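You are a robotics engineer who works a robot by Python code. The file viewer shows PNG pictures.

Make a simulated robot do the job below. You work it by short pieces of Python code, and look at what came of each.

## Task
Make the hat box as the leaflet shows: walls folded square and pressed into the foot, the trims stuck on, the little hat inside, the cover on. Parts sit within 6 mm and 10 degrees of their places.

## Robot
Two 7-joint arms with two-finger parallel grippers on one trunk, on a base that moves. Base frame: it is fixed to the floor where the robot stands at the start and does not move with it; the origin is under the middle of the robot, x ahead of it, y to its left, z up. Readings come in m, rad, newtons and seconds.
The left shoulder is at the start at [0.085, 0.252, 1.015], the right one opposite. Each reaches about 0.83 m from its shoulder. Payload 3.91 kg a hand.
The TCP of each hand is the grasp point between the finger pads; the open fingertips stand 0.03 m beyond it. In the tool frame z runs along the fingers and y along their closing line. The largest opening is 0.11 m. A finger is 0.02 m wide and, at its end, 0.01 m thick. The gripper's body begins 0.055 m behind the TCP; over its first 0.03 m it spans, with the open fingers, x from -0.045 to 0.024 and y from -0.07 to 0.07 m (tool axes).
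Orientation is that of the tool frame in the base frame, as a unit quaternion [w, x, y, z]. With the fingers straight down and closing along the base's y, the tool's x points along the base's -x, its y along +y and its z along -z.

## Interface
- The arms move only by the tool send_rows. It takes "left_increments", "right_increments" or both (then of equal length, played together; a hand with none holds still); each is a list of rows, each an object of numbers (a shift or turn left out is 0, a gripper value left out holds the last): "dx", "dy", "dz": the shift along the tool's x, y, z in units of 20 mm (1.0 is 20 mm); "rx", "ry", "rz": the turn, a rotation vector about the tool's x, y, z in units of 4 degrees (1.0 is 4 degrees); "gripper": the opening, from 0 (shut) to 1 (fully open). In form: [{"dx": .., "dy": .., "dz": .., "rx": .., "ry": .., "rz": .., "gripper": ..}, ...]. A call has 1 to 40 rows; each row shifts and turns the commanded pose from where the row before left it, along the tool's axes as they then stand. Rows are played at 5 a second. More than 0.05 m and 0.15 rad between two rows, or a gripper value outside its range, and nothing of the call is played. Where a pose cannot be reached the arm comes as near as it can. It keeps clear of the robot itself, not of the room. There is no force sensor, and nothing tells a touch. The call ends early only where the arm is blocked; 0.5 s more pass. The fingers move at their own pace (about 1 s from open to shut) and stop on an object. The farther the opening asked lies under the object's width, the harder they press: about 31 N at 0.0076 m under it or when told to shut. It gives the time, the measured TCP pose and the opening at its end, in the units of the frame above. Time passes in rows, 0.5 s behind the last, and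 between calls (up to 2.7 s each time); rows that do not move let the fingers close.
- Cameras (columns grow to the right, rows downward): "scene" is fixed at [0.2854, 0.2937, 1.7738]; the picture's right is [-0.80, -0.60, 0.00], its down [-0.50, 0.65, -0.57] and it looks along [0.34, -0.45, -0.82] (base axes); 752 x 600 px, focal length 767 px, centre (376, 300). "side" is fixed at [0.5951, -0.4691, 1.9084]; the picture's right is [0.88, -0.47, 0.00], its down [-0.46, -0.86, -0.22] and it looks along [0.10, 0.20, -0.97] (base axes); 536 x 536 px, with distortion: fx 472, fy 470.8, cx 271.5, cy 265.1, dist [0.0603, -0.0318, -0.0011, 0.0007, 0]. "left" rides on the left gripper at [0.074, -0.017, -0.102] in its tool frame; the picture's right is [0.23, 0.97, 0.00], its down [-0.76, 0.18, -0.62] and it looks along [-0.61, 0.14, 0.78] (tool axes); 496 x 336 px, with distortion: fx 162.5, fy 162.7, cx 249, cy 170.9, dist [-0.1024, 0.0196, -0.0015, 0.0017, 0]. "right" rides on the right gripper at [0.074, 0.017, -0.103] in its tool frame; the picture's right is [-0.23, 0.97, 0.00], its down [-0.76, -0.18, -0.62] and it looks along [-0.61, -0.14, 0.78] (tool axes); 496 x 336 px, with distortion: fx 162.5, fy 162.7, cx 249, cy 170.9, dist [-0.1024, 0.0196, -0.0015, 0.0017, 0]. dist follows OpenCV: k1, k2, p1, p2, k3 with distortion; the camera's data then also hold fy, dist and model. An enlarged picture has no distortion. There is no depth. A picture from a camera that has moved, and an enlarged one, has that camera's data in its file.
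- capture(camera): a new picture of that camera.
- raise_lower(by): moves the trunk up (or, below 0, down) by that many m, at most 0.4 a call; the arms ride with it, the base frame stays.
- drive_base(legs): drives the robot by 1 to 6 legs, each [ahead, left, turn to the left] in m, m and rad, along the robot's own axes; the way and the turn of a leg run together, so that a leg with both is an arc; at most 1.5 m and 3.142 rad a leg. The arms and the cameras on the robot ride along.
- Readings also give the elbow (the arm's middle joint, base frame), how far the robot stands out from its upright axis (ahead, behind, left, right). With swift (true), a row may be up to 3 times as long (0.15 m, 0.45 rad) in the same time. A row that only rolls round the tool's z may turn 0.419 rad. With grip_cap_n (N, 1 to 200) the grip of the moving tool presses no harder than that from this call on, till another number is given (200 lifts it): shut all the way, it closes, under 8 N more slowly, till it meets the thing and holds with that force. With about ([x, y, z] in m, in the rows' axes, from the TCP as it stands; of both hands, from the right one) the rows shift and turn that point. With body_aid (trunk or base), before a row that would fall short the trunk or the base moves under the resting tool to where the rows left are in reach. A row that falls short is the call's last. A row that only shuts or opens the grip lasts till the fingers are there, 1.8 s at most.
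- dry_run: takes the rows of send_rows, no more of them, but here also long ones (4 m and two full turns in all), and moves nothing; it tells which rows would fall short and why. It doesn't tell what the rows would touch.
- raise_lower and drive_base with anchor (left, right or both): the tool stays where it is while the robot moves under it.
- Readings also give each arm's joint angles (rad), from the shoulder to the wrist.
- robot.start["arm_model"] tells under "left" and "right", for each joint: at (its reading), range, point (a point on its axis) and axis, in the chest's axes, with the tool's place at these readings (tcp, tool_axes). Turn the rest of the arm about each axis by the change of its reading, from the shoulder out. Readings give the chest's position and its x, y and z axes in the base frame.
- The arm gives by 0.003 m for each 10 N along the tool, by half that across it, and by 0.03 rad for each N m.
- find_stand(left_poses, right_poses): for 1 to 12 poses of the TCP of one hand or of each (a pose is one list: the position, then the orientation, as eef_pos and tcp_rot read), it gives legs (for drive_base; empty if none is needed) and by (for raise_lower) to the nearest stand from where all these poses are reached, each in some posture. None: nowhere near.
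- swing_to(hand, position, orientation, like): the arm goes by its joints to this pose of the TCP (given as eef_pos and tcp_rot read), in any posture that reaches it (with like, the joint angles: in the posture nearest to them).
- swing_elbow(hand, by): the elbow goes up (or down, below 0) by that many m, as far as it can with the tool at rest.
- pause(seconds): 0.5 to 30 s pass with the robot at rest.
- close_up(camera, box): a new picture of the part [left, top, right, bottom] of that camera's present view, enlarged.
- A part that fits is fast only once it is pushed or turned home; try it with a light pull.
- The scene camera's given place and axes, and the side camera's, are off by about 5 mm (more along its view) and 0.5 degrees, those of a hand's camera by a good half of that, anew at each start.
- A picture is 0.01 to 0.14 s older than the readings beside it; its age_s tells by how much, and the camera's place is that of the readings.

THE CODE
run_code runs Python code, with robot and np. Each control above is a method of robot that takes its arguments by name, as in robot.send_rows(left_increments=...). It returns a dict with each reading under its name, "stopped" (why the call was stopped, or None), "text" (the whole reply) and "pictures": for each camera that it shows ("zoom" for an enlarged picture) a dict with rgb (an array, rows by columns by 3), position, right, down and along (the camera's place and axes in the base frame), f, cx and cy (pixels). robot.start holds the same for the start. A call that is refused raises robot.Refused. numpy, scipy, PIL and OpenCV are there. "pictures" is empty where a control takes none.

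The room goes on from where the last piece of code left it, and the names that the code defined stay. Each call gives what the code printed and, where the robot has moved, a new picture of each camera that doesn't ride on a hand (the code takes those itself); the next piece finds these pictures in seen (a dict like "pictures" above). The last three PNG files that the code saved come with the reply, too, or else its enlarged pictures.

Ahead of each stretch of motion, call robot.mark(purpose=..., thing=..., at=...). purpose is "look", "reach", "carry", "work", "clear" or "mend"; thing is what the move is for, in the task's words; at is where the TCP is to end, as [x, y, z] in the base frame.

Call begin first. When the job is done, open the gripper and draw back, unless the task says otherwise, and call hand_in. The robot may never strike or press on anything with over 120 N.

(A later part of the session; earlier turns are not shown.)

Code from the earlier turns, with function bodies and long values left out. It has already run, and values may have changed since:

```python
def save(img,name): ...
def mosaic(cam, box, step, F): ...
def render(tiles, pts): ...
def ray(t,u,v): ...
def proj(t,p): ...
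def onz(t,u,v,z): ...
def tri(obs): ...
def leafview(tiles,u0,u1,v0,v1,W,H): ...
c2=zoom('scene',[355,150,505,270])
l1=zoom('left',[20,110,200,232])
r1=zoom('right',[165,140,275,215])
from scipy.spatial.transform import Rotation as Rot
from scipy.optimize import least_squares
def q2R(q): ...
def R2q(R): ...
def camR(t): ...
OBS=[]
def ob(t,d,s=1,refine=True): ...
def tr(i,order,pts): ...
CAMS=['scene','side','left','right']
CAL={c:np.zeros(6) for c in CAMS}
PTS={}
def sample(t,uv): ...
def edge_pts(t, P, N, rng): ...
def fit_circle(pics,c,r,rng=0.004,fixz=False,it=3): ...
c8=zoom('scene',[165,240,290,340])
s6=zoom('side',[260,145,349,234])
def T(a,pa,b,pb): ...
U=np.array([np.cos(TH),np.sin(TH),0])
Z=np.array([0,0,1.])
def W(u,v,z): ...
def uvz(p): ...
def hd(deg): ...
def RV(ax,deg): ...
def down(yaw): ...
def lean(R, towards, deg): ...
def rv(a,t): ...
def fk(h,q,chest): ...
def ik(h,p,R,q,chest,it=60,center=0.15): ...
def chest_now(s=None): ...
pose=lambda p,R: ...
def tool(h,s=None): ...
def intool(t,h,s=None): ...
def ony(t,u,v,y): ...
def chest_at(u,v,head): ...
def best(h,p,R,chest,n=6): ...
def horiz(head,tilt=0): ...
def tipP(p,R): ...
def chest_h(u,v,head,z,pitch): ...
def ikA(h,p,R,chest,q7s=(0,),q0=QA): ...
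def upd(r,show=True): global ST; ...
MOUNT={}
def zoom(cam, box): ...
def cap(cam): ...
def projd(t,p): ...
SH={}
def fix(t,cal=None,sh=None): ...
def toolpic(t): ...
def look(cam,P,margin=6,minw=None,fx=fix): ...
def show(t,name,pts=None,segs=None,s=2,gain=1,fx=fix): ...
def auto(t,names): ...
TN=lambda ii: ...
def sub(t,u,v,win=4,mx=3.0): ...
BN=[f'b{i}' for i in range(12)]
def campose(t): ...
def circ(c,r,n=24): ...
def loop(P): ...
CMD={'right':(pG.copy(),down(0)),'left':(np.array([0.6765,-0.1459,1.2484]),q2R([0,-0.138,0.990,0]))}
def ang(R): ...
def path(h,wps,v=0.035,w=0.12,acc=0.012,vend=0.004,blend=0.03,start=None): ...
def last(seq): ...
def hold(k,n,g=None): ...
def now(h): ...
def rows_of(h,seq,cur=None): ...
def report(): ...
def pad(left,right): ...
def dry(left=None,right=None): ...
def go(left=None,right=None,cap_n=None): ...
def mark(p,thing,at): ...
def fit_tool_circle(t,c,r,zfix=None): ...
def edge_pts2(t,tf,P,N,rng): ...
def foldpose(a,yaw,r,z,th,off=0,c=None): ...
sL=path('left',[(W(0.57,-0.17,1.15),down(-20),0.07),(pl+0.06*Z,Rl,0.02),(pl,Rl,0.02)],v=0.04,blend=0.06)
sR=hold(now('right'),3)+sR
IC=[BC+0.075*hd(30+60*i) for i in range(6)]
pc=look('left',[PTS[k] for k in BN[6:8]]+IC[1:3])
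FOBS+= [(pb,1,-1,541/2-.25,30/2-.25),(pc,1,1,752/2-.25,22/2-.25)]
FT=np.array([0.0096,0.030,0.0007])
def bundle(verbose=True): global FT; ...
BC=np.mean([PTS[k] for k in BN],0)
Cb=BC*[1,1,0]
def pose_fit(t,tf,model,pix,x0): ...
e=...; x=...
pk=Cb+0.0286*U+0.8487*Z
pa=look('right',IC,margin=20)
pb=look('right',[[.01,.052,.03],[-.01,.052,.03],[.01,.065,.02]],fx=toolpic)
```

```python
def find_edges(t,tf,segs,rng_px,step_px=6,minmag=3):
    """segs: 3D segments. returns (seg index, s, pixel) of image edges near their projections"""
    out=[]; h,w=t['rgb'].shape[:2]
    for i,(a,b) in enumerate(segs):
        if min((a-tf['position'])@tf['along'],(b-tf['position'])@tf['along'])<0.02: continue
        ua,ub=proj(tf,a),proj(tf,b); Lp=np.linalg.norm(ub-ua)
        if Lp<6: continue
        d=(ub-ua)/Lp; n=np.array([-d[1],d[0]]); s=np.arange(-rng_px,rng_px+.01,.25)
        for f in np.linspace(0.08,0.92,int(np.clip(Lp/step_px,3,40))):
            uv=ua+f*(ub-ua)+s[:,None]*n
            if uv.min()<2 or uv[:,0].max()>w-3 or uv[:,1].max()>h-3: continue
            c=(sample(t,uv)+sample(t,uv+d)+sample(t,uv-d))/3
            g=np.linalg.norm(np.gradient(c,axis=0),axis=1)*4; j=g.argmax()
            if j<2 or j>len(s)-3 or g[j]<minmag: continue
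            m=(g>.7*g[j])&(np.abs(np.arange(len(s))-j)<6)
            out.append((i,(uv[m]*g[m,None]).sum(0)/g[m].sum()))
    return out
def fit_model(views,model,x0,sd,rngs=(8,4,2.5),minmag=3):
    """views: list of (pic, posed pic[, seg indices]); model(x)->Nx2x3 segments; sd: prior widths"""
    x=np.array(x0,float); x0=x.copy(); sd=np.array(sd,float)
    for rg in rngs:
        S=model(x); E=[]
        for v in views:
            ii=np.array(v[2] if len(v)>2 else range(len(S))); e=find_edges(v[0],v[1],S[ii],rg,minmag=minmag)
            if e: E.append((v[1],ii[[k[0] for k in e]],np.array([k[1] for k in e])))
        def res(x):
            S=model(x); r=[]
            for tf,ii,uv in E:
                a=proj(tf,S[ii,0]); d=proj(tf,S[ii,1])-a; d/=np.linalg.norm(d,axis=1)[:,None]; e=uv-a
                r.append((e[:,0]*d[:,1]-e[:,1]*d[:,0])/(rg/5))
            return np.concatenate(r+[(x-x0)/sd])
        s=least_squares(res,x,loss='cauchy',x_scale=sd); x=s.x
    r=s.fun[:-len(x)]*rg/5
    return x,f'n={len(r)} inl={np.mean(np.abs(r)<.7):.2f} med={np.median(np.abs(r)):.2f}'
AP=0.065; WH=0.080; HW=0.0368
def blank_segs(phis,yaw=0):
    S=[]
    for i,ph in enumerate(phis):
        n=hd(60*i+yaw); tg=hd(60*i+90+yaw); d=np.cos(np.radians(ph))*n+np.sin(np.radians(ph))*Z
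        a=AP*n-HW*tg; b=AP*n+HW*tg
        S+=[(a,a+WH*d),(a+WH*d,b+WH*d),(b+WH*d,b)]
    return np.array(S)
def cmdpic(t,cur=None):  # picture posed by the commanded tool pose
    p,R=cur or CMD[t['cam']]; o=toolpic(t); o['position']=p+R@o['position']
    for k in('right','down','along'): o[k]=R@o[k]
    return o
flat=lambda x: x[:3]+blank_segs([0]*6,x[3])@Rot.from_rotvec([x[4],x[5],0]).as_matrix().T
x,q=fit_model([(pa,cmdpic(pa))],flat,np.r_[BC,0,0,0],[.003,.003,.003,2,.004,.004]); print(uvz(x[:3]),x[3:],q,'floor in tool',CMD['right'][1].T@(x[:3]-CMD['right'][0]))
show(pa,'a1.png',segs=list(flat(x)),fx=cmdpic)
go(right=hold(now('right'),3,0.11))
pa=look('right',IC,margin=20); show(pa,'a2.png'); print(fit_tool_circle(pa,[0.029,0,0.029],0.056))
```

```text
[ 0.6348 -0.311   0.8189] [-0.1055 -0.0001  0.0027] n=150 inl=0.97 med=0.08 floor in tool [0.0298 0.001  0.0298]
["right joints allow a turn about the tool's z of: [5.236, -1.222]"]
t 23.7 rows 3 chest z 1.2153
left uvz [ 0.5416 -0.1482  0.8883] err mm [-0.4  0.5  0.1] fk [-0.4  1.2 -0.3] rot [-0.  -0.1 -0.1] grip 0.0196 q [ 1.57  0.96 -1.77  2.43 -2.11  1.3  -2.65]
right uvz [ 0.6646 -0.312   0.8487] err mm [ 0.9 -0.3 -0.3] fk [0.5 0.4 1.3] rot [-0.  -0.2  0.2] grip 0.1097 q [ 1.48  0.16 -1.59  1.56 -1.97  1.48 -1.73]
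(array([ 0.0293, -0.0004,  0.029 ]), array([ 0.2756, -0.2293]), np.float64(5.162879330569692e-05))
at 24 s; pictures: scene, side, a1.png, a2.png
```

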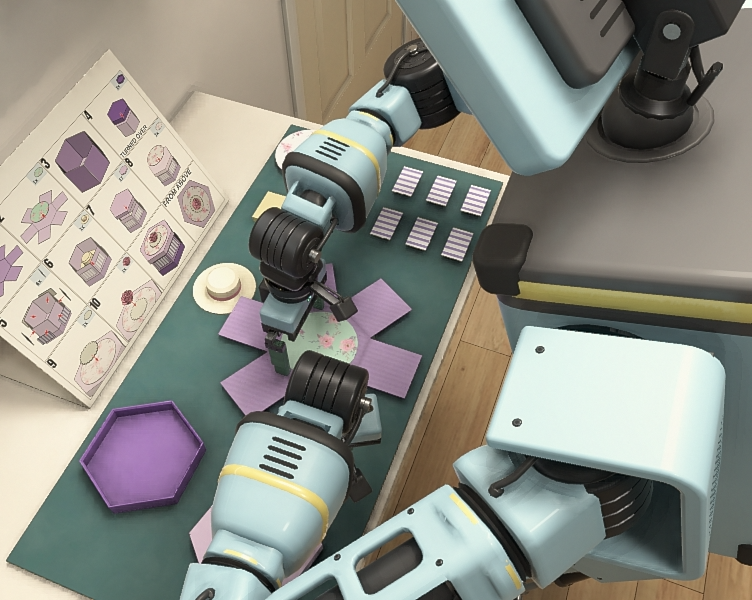

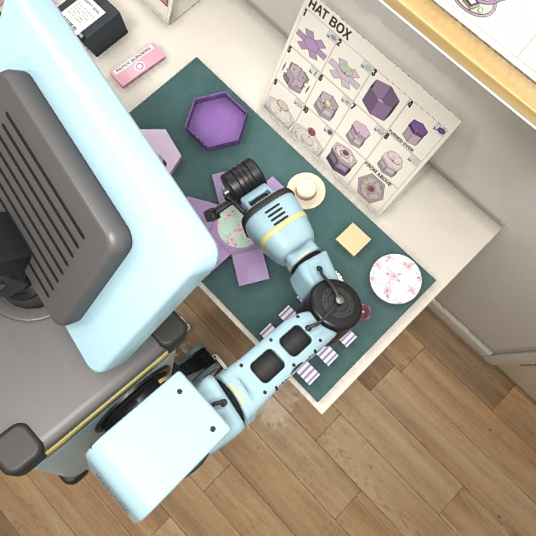

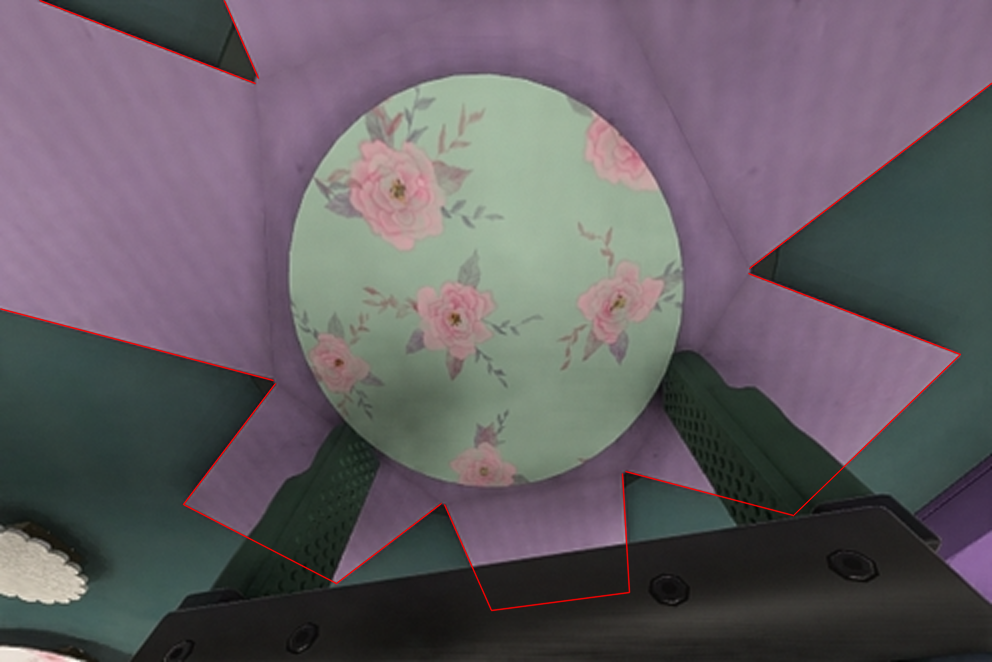

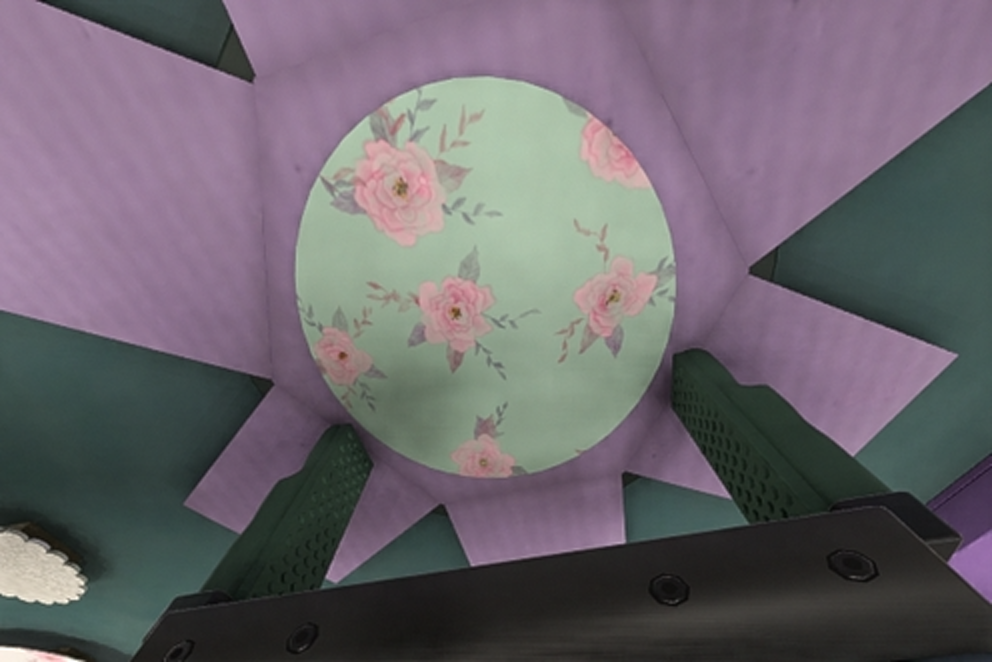

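```python
BC=np.array(W(0.6356,-0.3115,0.8191)); Cb=BC*[1,1,0]
T(c2,(742,161),r1,(134.5,221.5)); T(c2,(742,161),l1,(51.7,125.7))
print(fit_circle([c8,s6],[0.8824,-0.12,0.81],0.048,0.003))
tf=fix(pc)
for u,v in [(105,487),(150,462)]: p=onz(tf,u/2-.25,v/2-.25,0.8179)-BC; print('plate top r',np.hypot(p[0],p[1]))
for z in (0.806,0.808,0.810,0.812):
    print(z,[round(np.hypot(*(onz(tf,u/2-.25,v/2-.25,z)-BC)[:2]),4) for u,v in [(52,460),(120,435),(172,427)]])
mark('work','green liner disc, pressed on',Cb+0.848*Z)
pr=CMD['right'][0]
s=path('right',[(pr+0.012*Z,None,0.11),(Cb+0.862*Z,None,0.06),(Cb+0.8482*Z,None,0.05)],v=0.012,acc=0.006,vend=0.002,blend=0.008)
go(right=s+hold(s[-1],2))
pa=look('right',IC,margin=20); show(pa,'a2.png'); print(fit_tool_circle(pa,[0.0,0,0.030],0.056))
x,q=fit_model([(pa,cmdpic(pa))],flat,np.r_[BC,0,0,0],[.003,.003,.003,2,.004,.004]); print(uvz(x[:3]),x[3:],q,'floor in tool',CMD['right'][1].T@(x[:3]-CMD['right'][0]))
```

```text
[ 0.6572 -0.5698  0.8085] 1.1
[ 0.6582 -0.5716  0.807 ] 0.5
(array([ 0.8831, -0.121 ,  0.8103]), np.float64(0.04805616411256914), np.float64(5.290332338502707e-05), 175)
plate top r 0.08245928840491108
plate top r 0.08556664132057357
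0.806 [np.float64(0.0802), np.float64(0.0805), np.float64(0.0798)]
0.808 [np.float64(0.0817), np.float64(0.0823), np.float64(0.0818)]
0.81 [np.float64(0.0833), np.float64(0.0841), np.float64(0.0837)]
0.812 [np.float64(0.0849), np.float64(0.086), np.float64(0.0858)]
["right joints allow a turn about the tool's z of: [5.061, -1.396]"]
t 26.0 rows 9 chest z 1.2153
left uvz [ 0.5416 -0.1482  0.8883] err mm [-0.6  0.4  0.1] fk [-0.5  1.1 -0.2] rot [-0.  -0.1 -0.1] grip 0.0196 q [ 1.57  0.96 -1.77  2.43 -2.11  1.3  -2.65]
right uvz [ 0.6356 -0.3115  0.8482] err mm [-0.3  1.2  2.8] fk [-0.1  0.4  2.7] rot [-0.  -0.1  0.2] grip 0.0837 q [ 1.47  0.18 -1.6   1.66 -1.99  1.5  -1.64]
(array([-0.0002, -0.0008,  0.0304]), array([-0.0275, -0.1088]), np.float64(9.389922100300208e-05))
[ 0.6352 -0.3111  0.8174] [-0.0993 -0.0011  0.0006] n=147 inl=0.97 med=0.12 floor in tool [0.0004 0.0004 0.0308]
at 26 s; pictures: scene, side, a2.png
```

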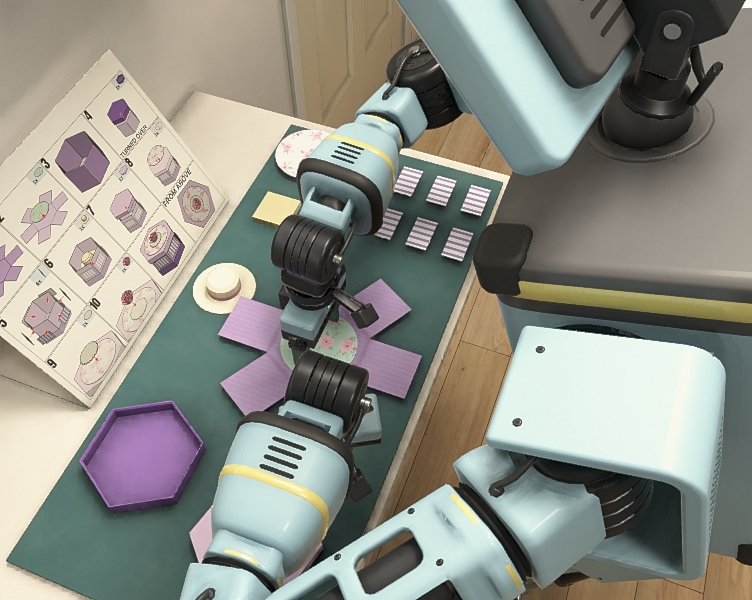

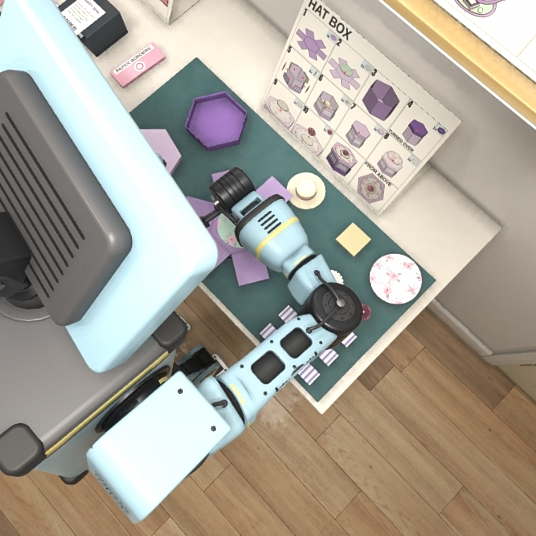

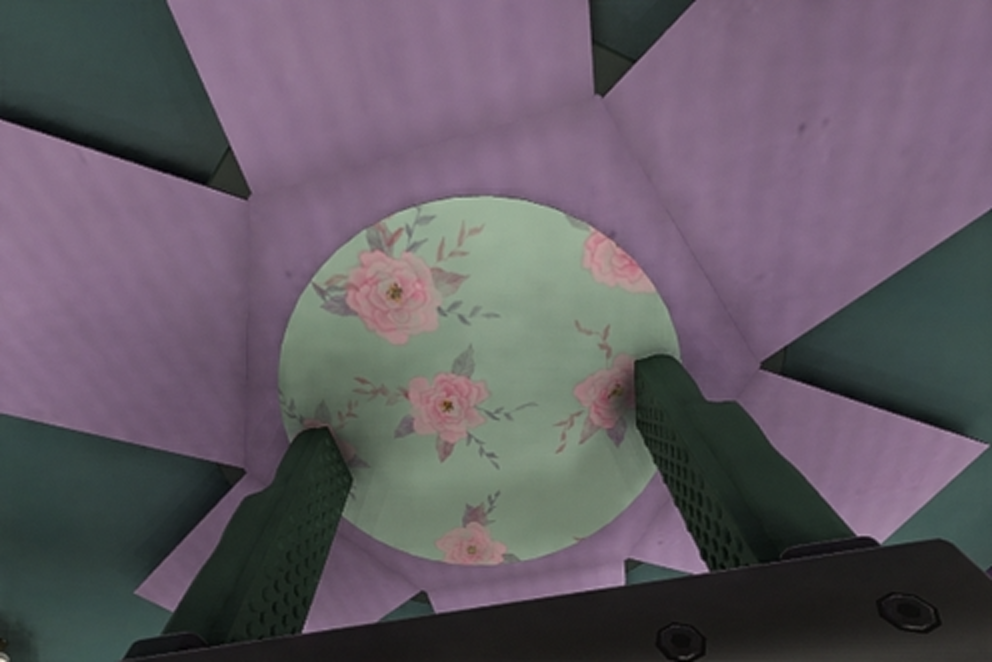

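```python
pr=CMD['right'][0]
pR,RR=foldpose(-60,-60,0.152,0.822,8); pL,RL=foldpose(120,-60,0.152,0.822,8)
mark('reach','walls',pR)
sR=path('right',[(pr+0.03*Z+0.01*hd(-60),None,0.06),(pR+0.028*Z,RR,0.02),(pR,RR,0.02)],v=0.03,vend=0.002,blend=0.02)
sL=path('left',[(pL+0.012*Z+0.004*hd(120),RL,0.02),(pL,RL,0.02)],v=0.01,acc=0.005,vend=0.002,blend=0.01)
sL=hold(now('left'),max(0,len(sR)-len(sL)))+sL
go(left=sL,right=sR,cap_n=12)
def seeblank(h,phis=[0]*6,name=None,P=None):
    t=look(h,P if P is not None else blank_segs(phis).reshape(-1,3)+BC)
    x,q=fit_model([(t,cmdpic(t))],flat,np.r_[BC,0,0,0],[.003,.003,.003,2,.003,.003]); print(h,uvz(x[:3]),x[3:],q)
    if name: show(t,name,segs=list(flat(x)),fx=cmdpic,gain=1.2)
    return t,x
pa,xa=seeblank('right',name='a1.png',P=IC+[PTS['b0'],PTS['b1']]); pb,xb=seeblank('left',name='a2.png',P=IC[1:3]+[PTS[k] for k in BN[5:9]])
```

```text
["left joints allow a turn about the tool's z of: [0.698, -6.283]", "right joints allow a turn about the tool's z of: [4.538, -1.92]"]
t 29.2 rows 14 chest z 1.2153
left uvz [ 0.5526 -0.1677  0.8503] err mm [ 0.4 -1.6 -0.8] fk [-0.5 -0.8 -0.7] rot [-0.  -0.1 -0.1] grip 0.0196 q [ 1.49  0.86 -1.79  2.31 -2.19  1.26 -2.63]
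right uvz [ 0.7186 -0.4553  0.8503] err mm [ 1.7 -0.2  1.6] fk [ 0.9 -0.6  0.8] rot [-0.1  0.1  0.1] grip 0.02 q [ 1.4   0.53 -1.38  1.59 -1.87  1.44 -1.08]
right [ 0.6345 -0.3097  0.8196] [-0.0987  0.0005  0.0008] n=103 inl=1.00 med=0.11
left [ 0.6352 -0.3098  0.8197] [0.03   0.003  0.0002] n=148 inl=0.67 med=0.23
at 29 s; pictures: scene, side, a1.png, a2.png
```

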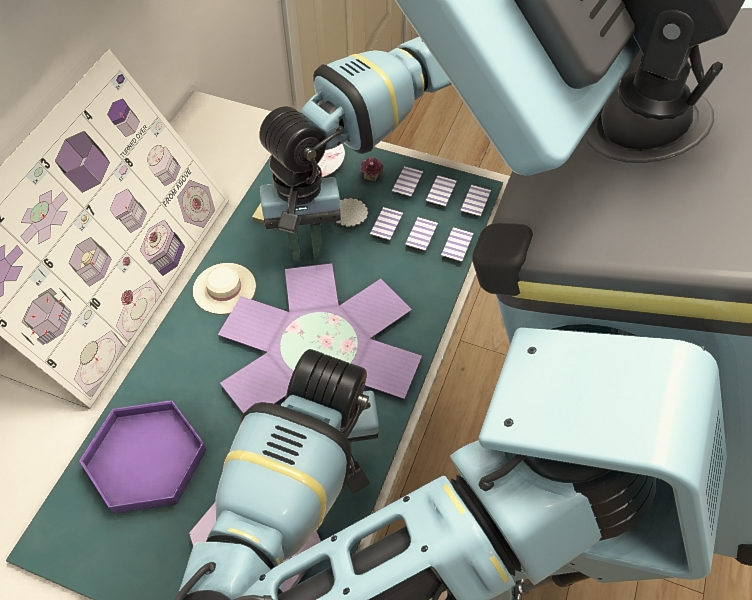

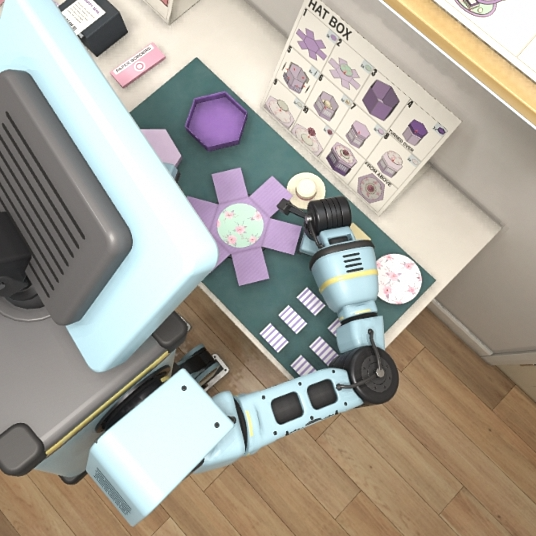

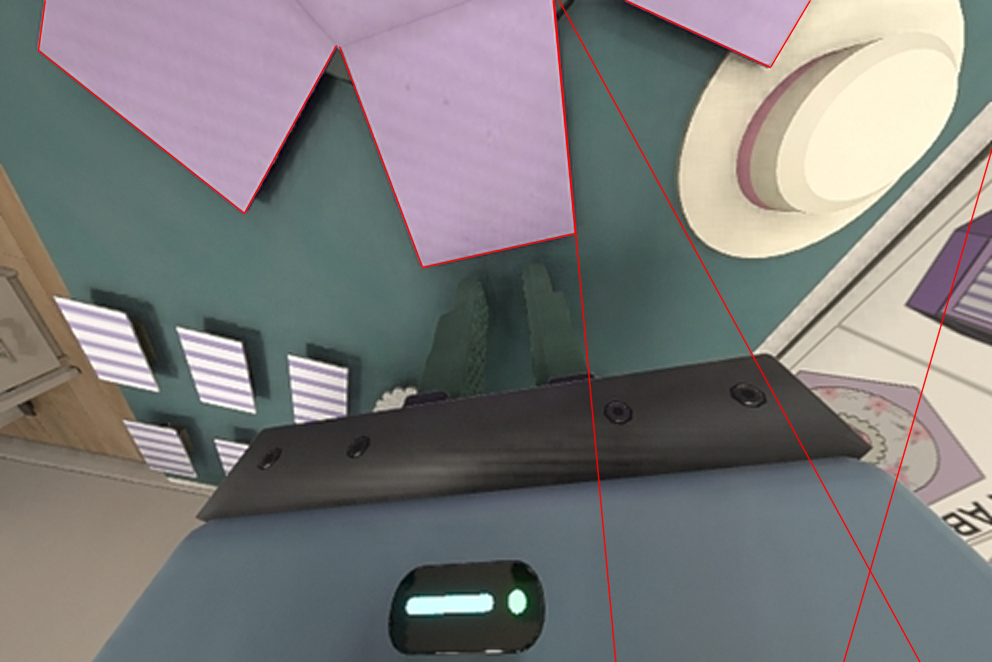

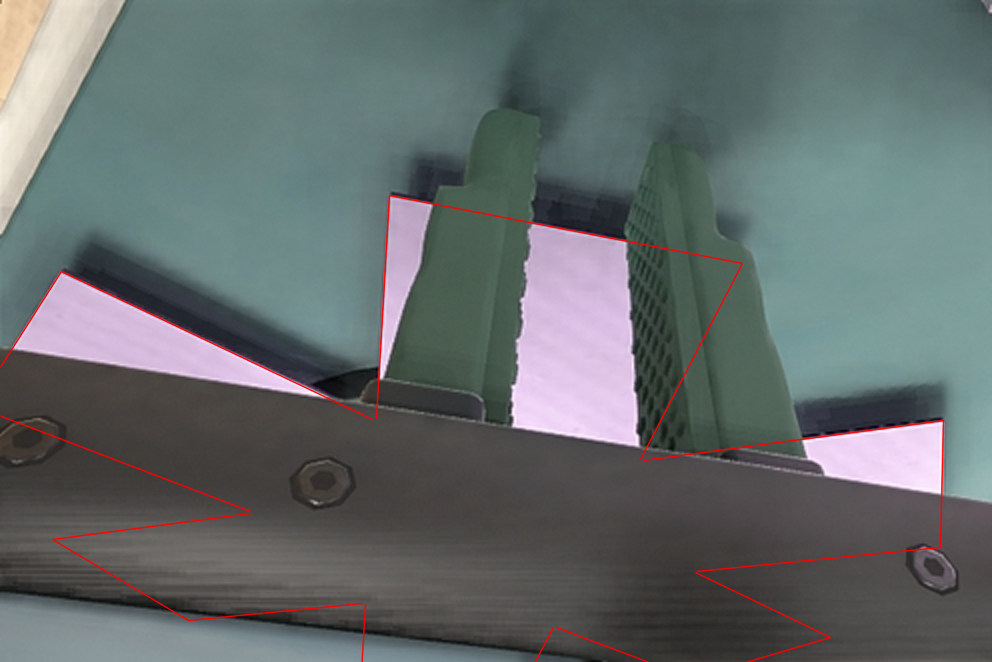

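```python
TW=0.0012
def foldE(phi,s=0.006,dl=0.0013):
    th=np.interp(phi,[0,20,70],[8,8,16]); f=np.radians(phi); d=np.array([np.cos(f),np.sin(f)]); n=np.array([np.sin(f),-np.cos(f)])
    L=WH-dl*np.interp(phi,[0,45,70],[1,1,0]); cor=np.array([AP,0])+L*d+TW*n
    t=np.radians(th); up=np.array([np.sin(t),np.cos(t)]) if phi<90-th else d
    return cor-s*up,th
def fold_seq(a,yaw,c,phis,off=0,g=0.02):
    out=[]
    for ph in phis:
        (r,z),th=foldE(ph); out.append((*foldpose(a,yaw,r,c[2]+z,th,off,c),g))
    return out
def fold_in(a,yaw,c,off=0,g=0.02):
    (r,z),th=foldE(0)
    return [(*foldpose(a,yaw,r+dr,c[2]+z+dz,th,off,c),g) for dr,dz in ((.007,.006),(.006,.002),(.0045,0),(.002,0),(.0008,0.0002))]
cR,cL=xa[:3].copy(),xb[:3].copy()
ph=[1,3,6,10,15,21,26,30]
sR=fold_in(-60,-60,cR)+fold_seq(-60,-60,cR,ph); sL=fold_in(120,-60,cL)+fold_seq(120,-60,cL,ph)
mark('work','walls, folded up',sR[-1][0])
go(left=sL,right=sR)
def boxmodel(x): return x[:3]+blank_segs(x[4:10],x[3])
def seebox(x0,cams=('scene','side'),sd=None,names=None,rngs=(14,7,3),segs=None):
    views=[]
    for c in cams:
        P=boxmodel(np.array(x0,float)).reshape(-1,3)
        t=cap(c)
        if c in MOUNT:
            tf=cmdpic(t); uv=projd(tf,P); ok=((P-tf['position'])@tf['along']>0.04)&(uv[:,0]>0)&(uv[:,0]<496)&(uv[:,1]>0)&(uv[:,1]<220)
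            if ok.sum()<2: continue
            t=look(c,P[ok],fx=cmdpic); views.append((t,cmdpic(t)))
        else: t=look(c,P); views.append((t,fix(t)))
    x,q=fit_model(views,boxmodel,x0,sd if sd is not None else [.003,.003,.001,3]+[6]*6,rngs=rngs)
    print('box',uvz(x[:3]),'yaw',round(x[3],1),'walls',x[4:].round(1),q)
    for i,(t,tf) in enumerate(views[-3:]): show(t,f'a{i+1}.png',segs=list(boxmodel(x)),fx=lambda _:tf,s=2 if t['cam']!='scene' else 1.3,gain=1.15)
    return x
X=seebox(np.r_[BC,0,0,0,30,0,0,30],cams=('scene','side','right'))
```

```text
["left joints allow a turn about the tool's z of: [0.873, -6.109]", "right joints allow a turn about the tool's z of: [4.363, -1.92]"]
t 32.3 rows 13 chest z 1.2153
left uvz [ 0.5614 -0.182   0.88  ] err mm [-1.2 -0.4  0.2] fk [-0.9  0.4 -1. ] rot [ 0.2 -0.1 -0.2] grip 0.0196 q [ 1.54  0.84 -1.74  2.34 -2.13  1.3  -2.62]
right uvz [ 0.7084 -0.4375  0.8799] err mm [-0.2 -1.6 -0.7] fk [-0.9 -0.9 -0.7] rot [-0.1  0.1 -0.1] grip 0.02 q [ 1.42  0.52 -1.36  1.65 -1.83  1.49 -1.02]
box [ 0.6349 -0.311   0.8189] yaw -0.2 walls [ 0.8  0.9 32.7  0.3  0.4 29.9] n=776 inl=0.81 med=0.21
at 32 s; pictures: scene, side, a1.png, a2.png, a3.png
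```

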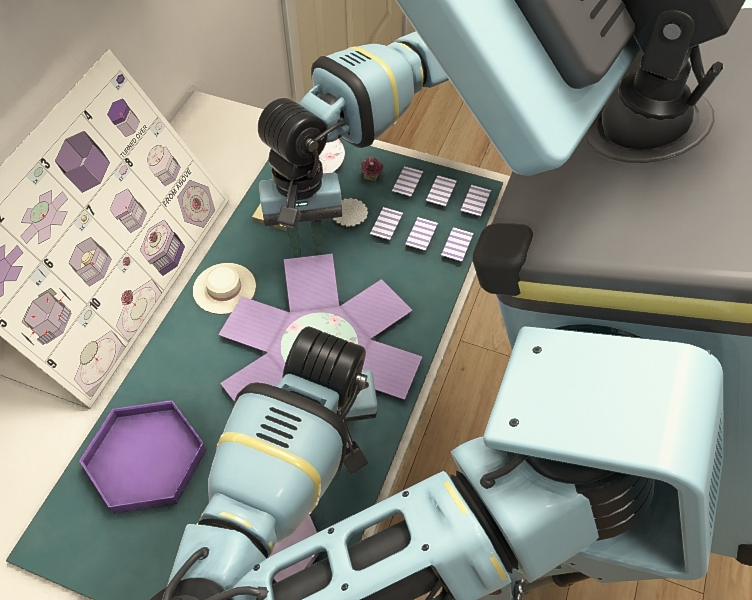

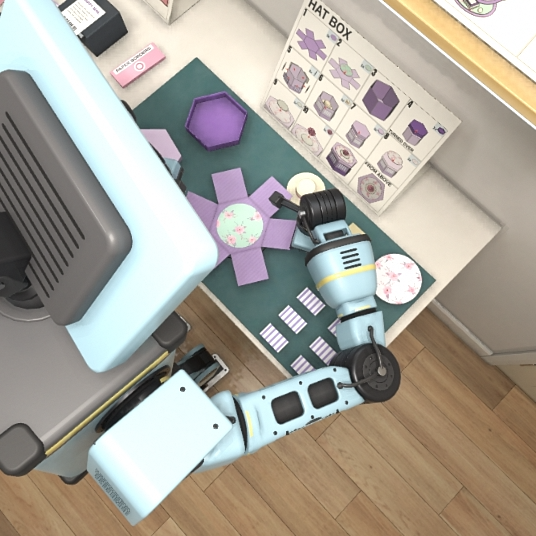

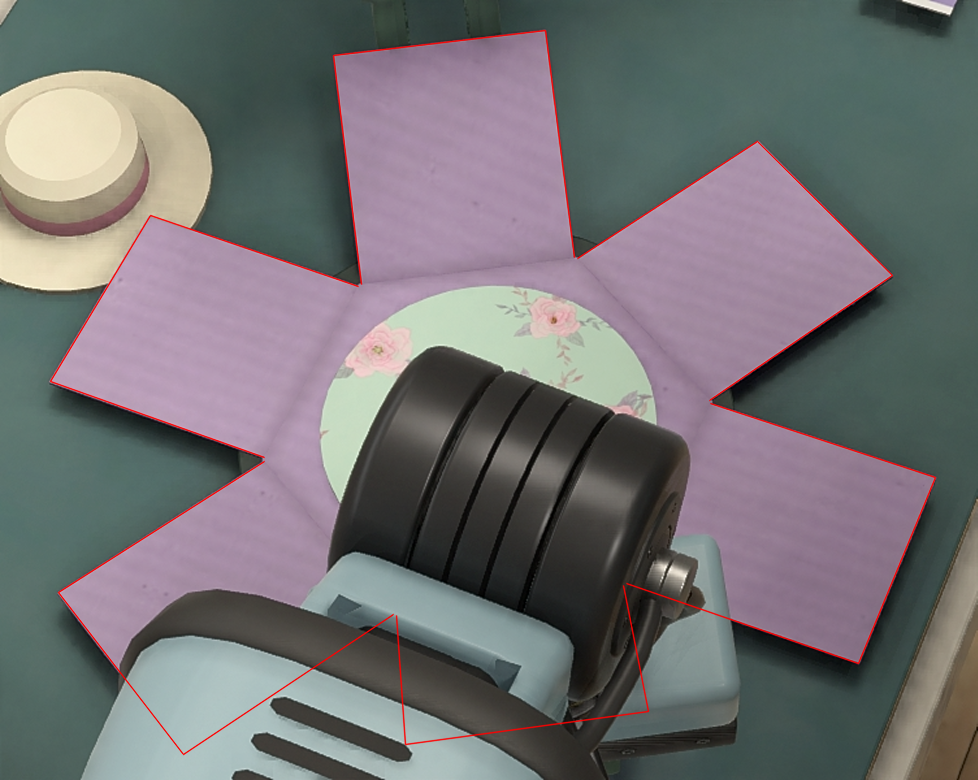

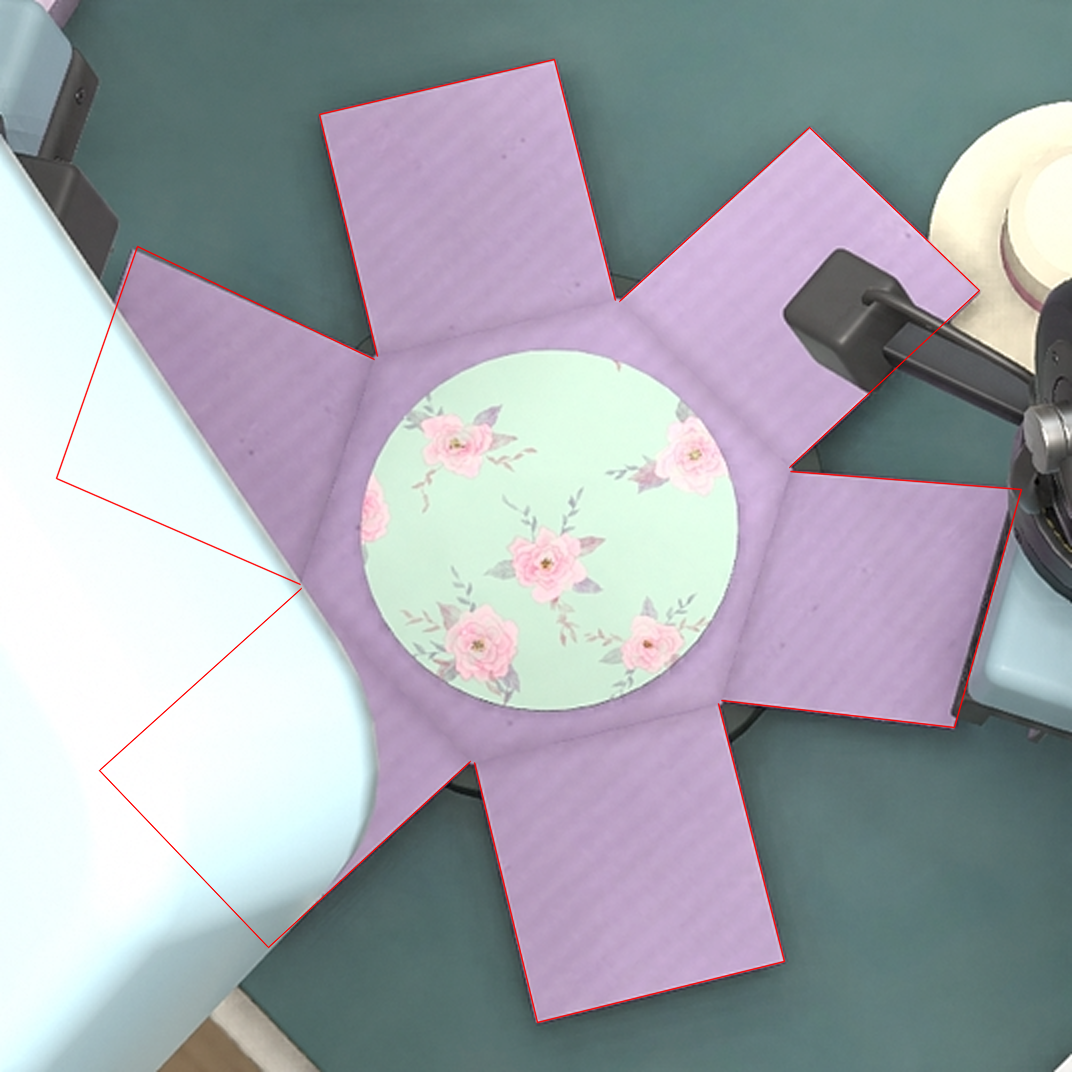

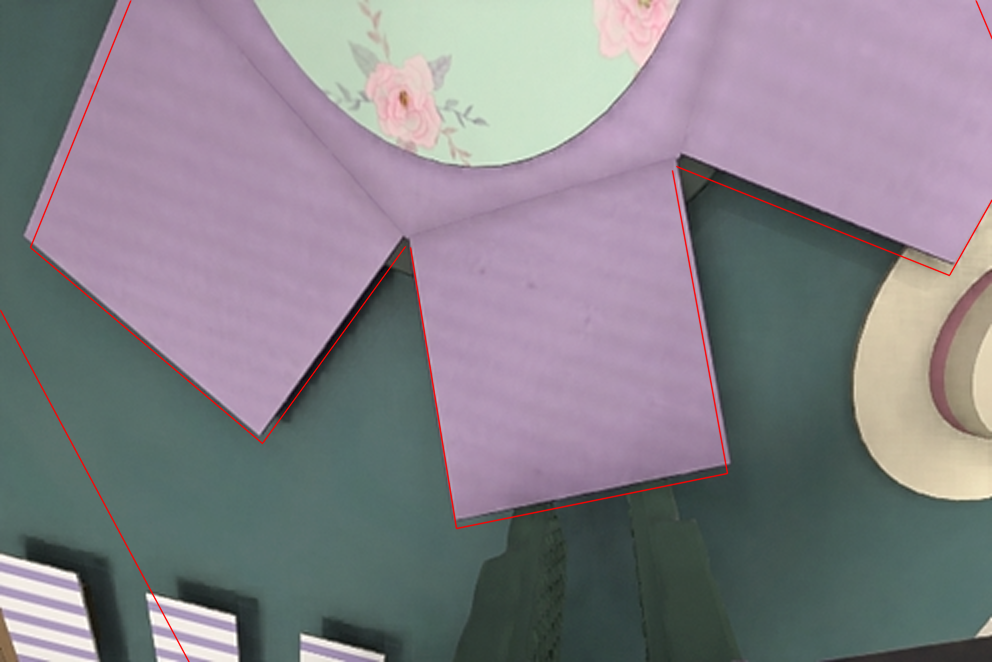

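```python
ph=[34,41,49,57,65,72,79,85,89,92,93]
sR=fold_seq(-60,-60,cR,ph); sL=fold_seq(120,-60,cL,ph)
dry(left=sL,right=sR)
mark('work','walls, folded up',sR[-1][0])
go(left=sL,right=sR)
X[6]=93;X[9]=93
X=seebox(X,cams=('scene','side'),sd=[.002,.002,.0005,2]+[6]*6)
t=look('right',boxmodel(X)[15:18].reshape(-1,3),fx=cmdpic); show(t,'a3.png',segs=list(boxmodel(X)[15:18]),fx=cmdpic)
```

```text
every row is in reach
["left joints allow a turn about the tool's z of: [1.047, -6.109]", "right joints allow a turn about the tool's z of: [4.014, -2.094]"]
t 34.9 rows 11 chest z 1.2142
left uvz [ 0.5951 -0.2404  0.9197] err mm [-1.8 -0.7 -0.3] fk [-0.7 -0.1  1.1] rot [-0.1  0.4 -0.1] grip 0.0196 q [ 1.62  0.7  -1.66  2.28 -2.05  1.27 -2.56]
right uvz [ 0.6746 -0.3791  0.9197] err mm [ 1.2 -0.1 -0.5] fk [ 0.2 -0.2 -0.4] rot [-0.3  0.1 -0. ] grip 0.02 q [ 1.44  0.44 -1.31  1.74 -1.75  1.51 -0.87]
box [ 0.633  -0.3076  0.8179] yaw -0.2 walls [ 21.6  15.4  95.1 -15.8   8.7  88.6] n=256 inl=0.51 med=0.68
at 35 s; pictures: scene, side, a1.png, a2.png, a3.png
```

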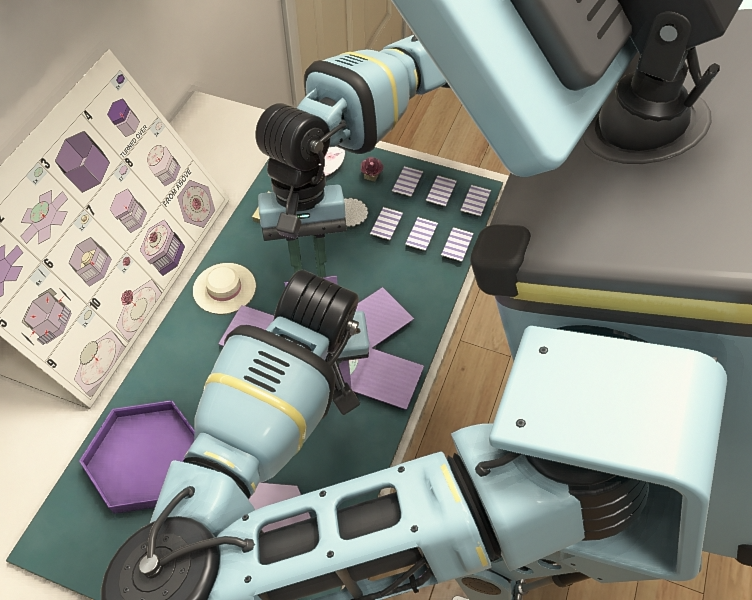

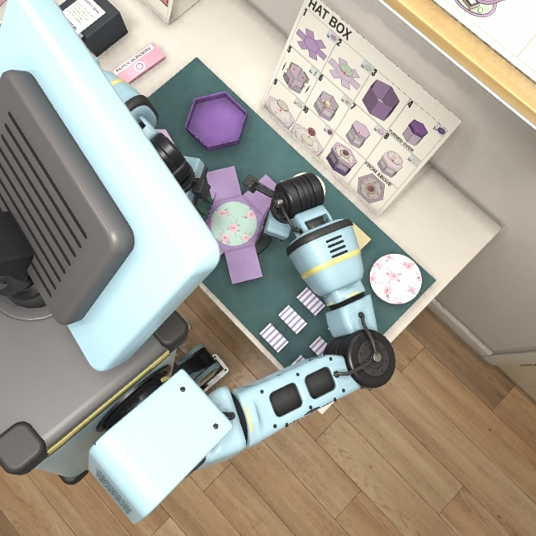

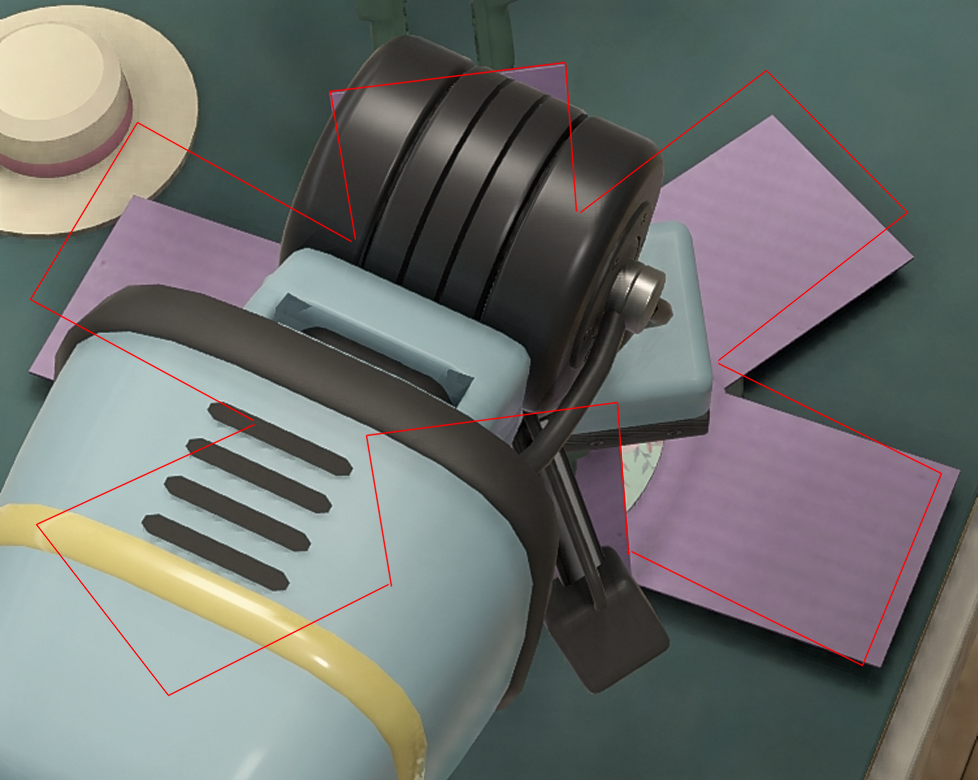

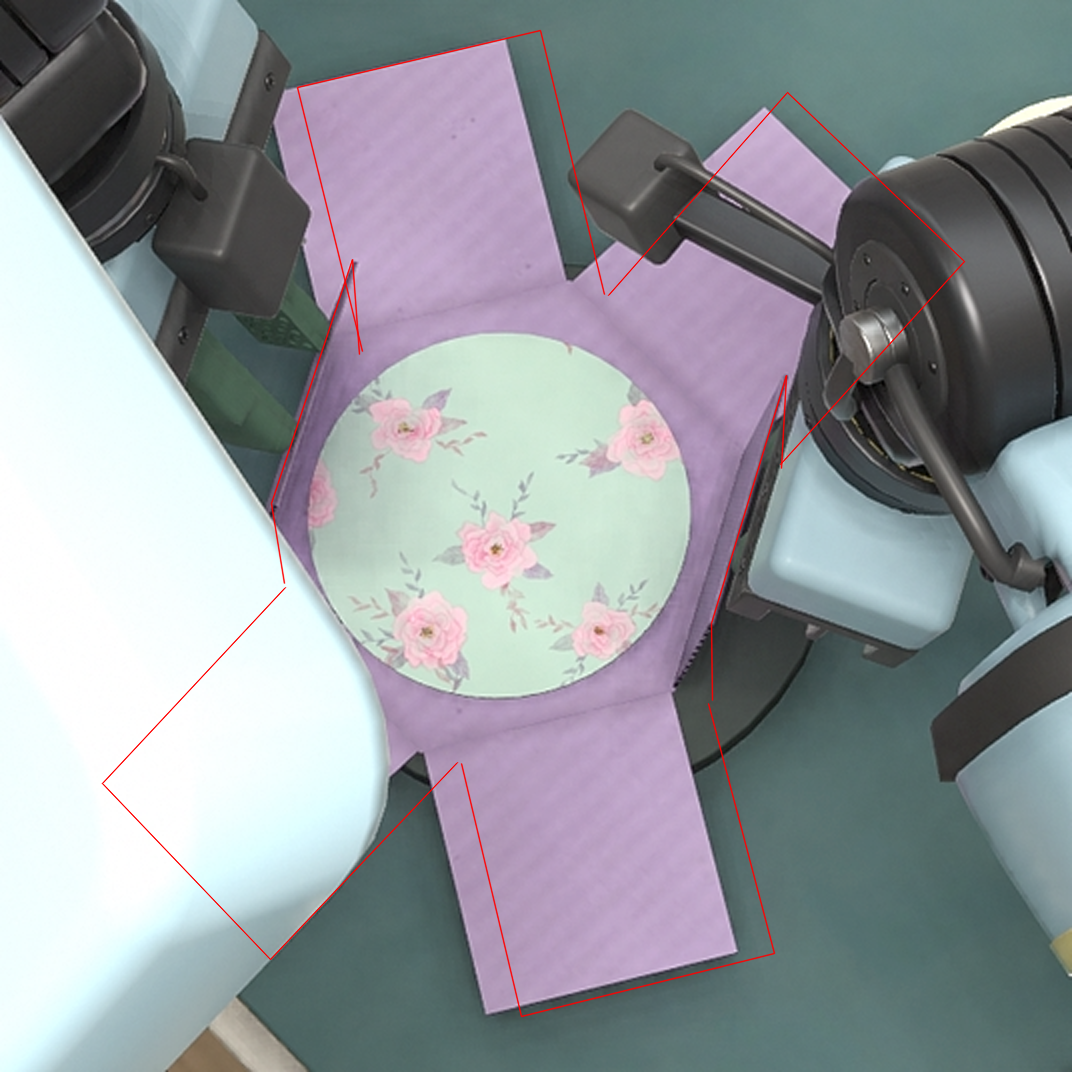

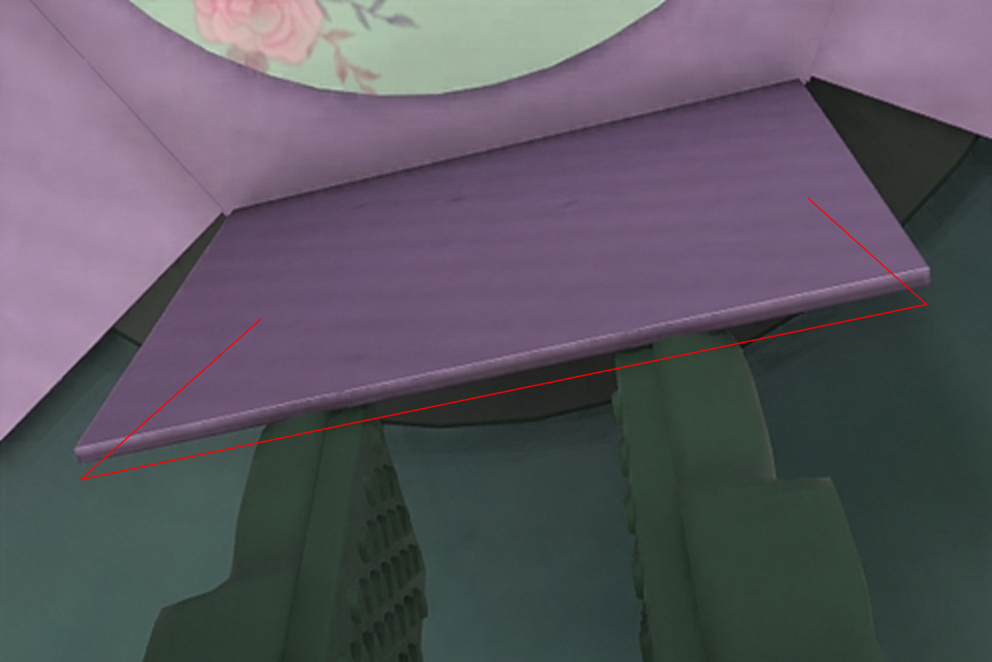

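```python
X=np.r_[BC+0.017*hd(120),0,0,0,105,0,0,80]
X=seebox(X,cams=('scene','side'),sd=[.004,.004,.0005,2]+[1,1,6,1,1,6])
t=look('right',boxmodel(X)[15:18].reshape(-1,3),fx=cmdpic,margin=25)
x,q=fit_model([(t,cmdpic(t))],boxmodel,X,[.003,.003,.003,2]+[.5,.5,6,.5,.5,6],rngs=(14,7,3)); print(uvz(x[:3]),x[3:],q)
show(t,'a3.png',segs=list(boxmodel(x)[12:18]),fx=cmdpic)
```

```text
box [ 0.6274 -0.2973  0.8188] yaw -0.1 walls [  1.3   1.2 104.1   0.4   0.7  80.2] n=519 inl=0.82 med=0.24
[ 0.6263 -0.2954  0.8215] [  0.0043   1.2667   1.1549 104.1273   0.372    0.3463  80.634 ] n=125 inl=0.98 med=0.12
at 35 s; pictures: a1.png, a2.png, a3.png
```

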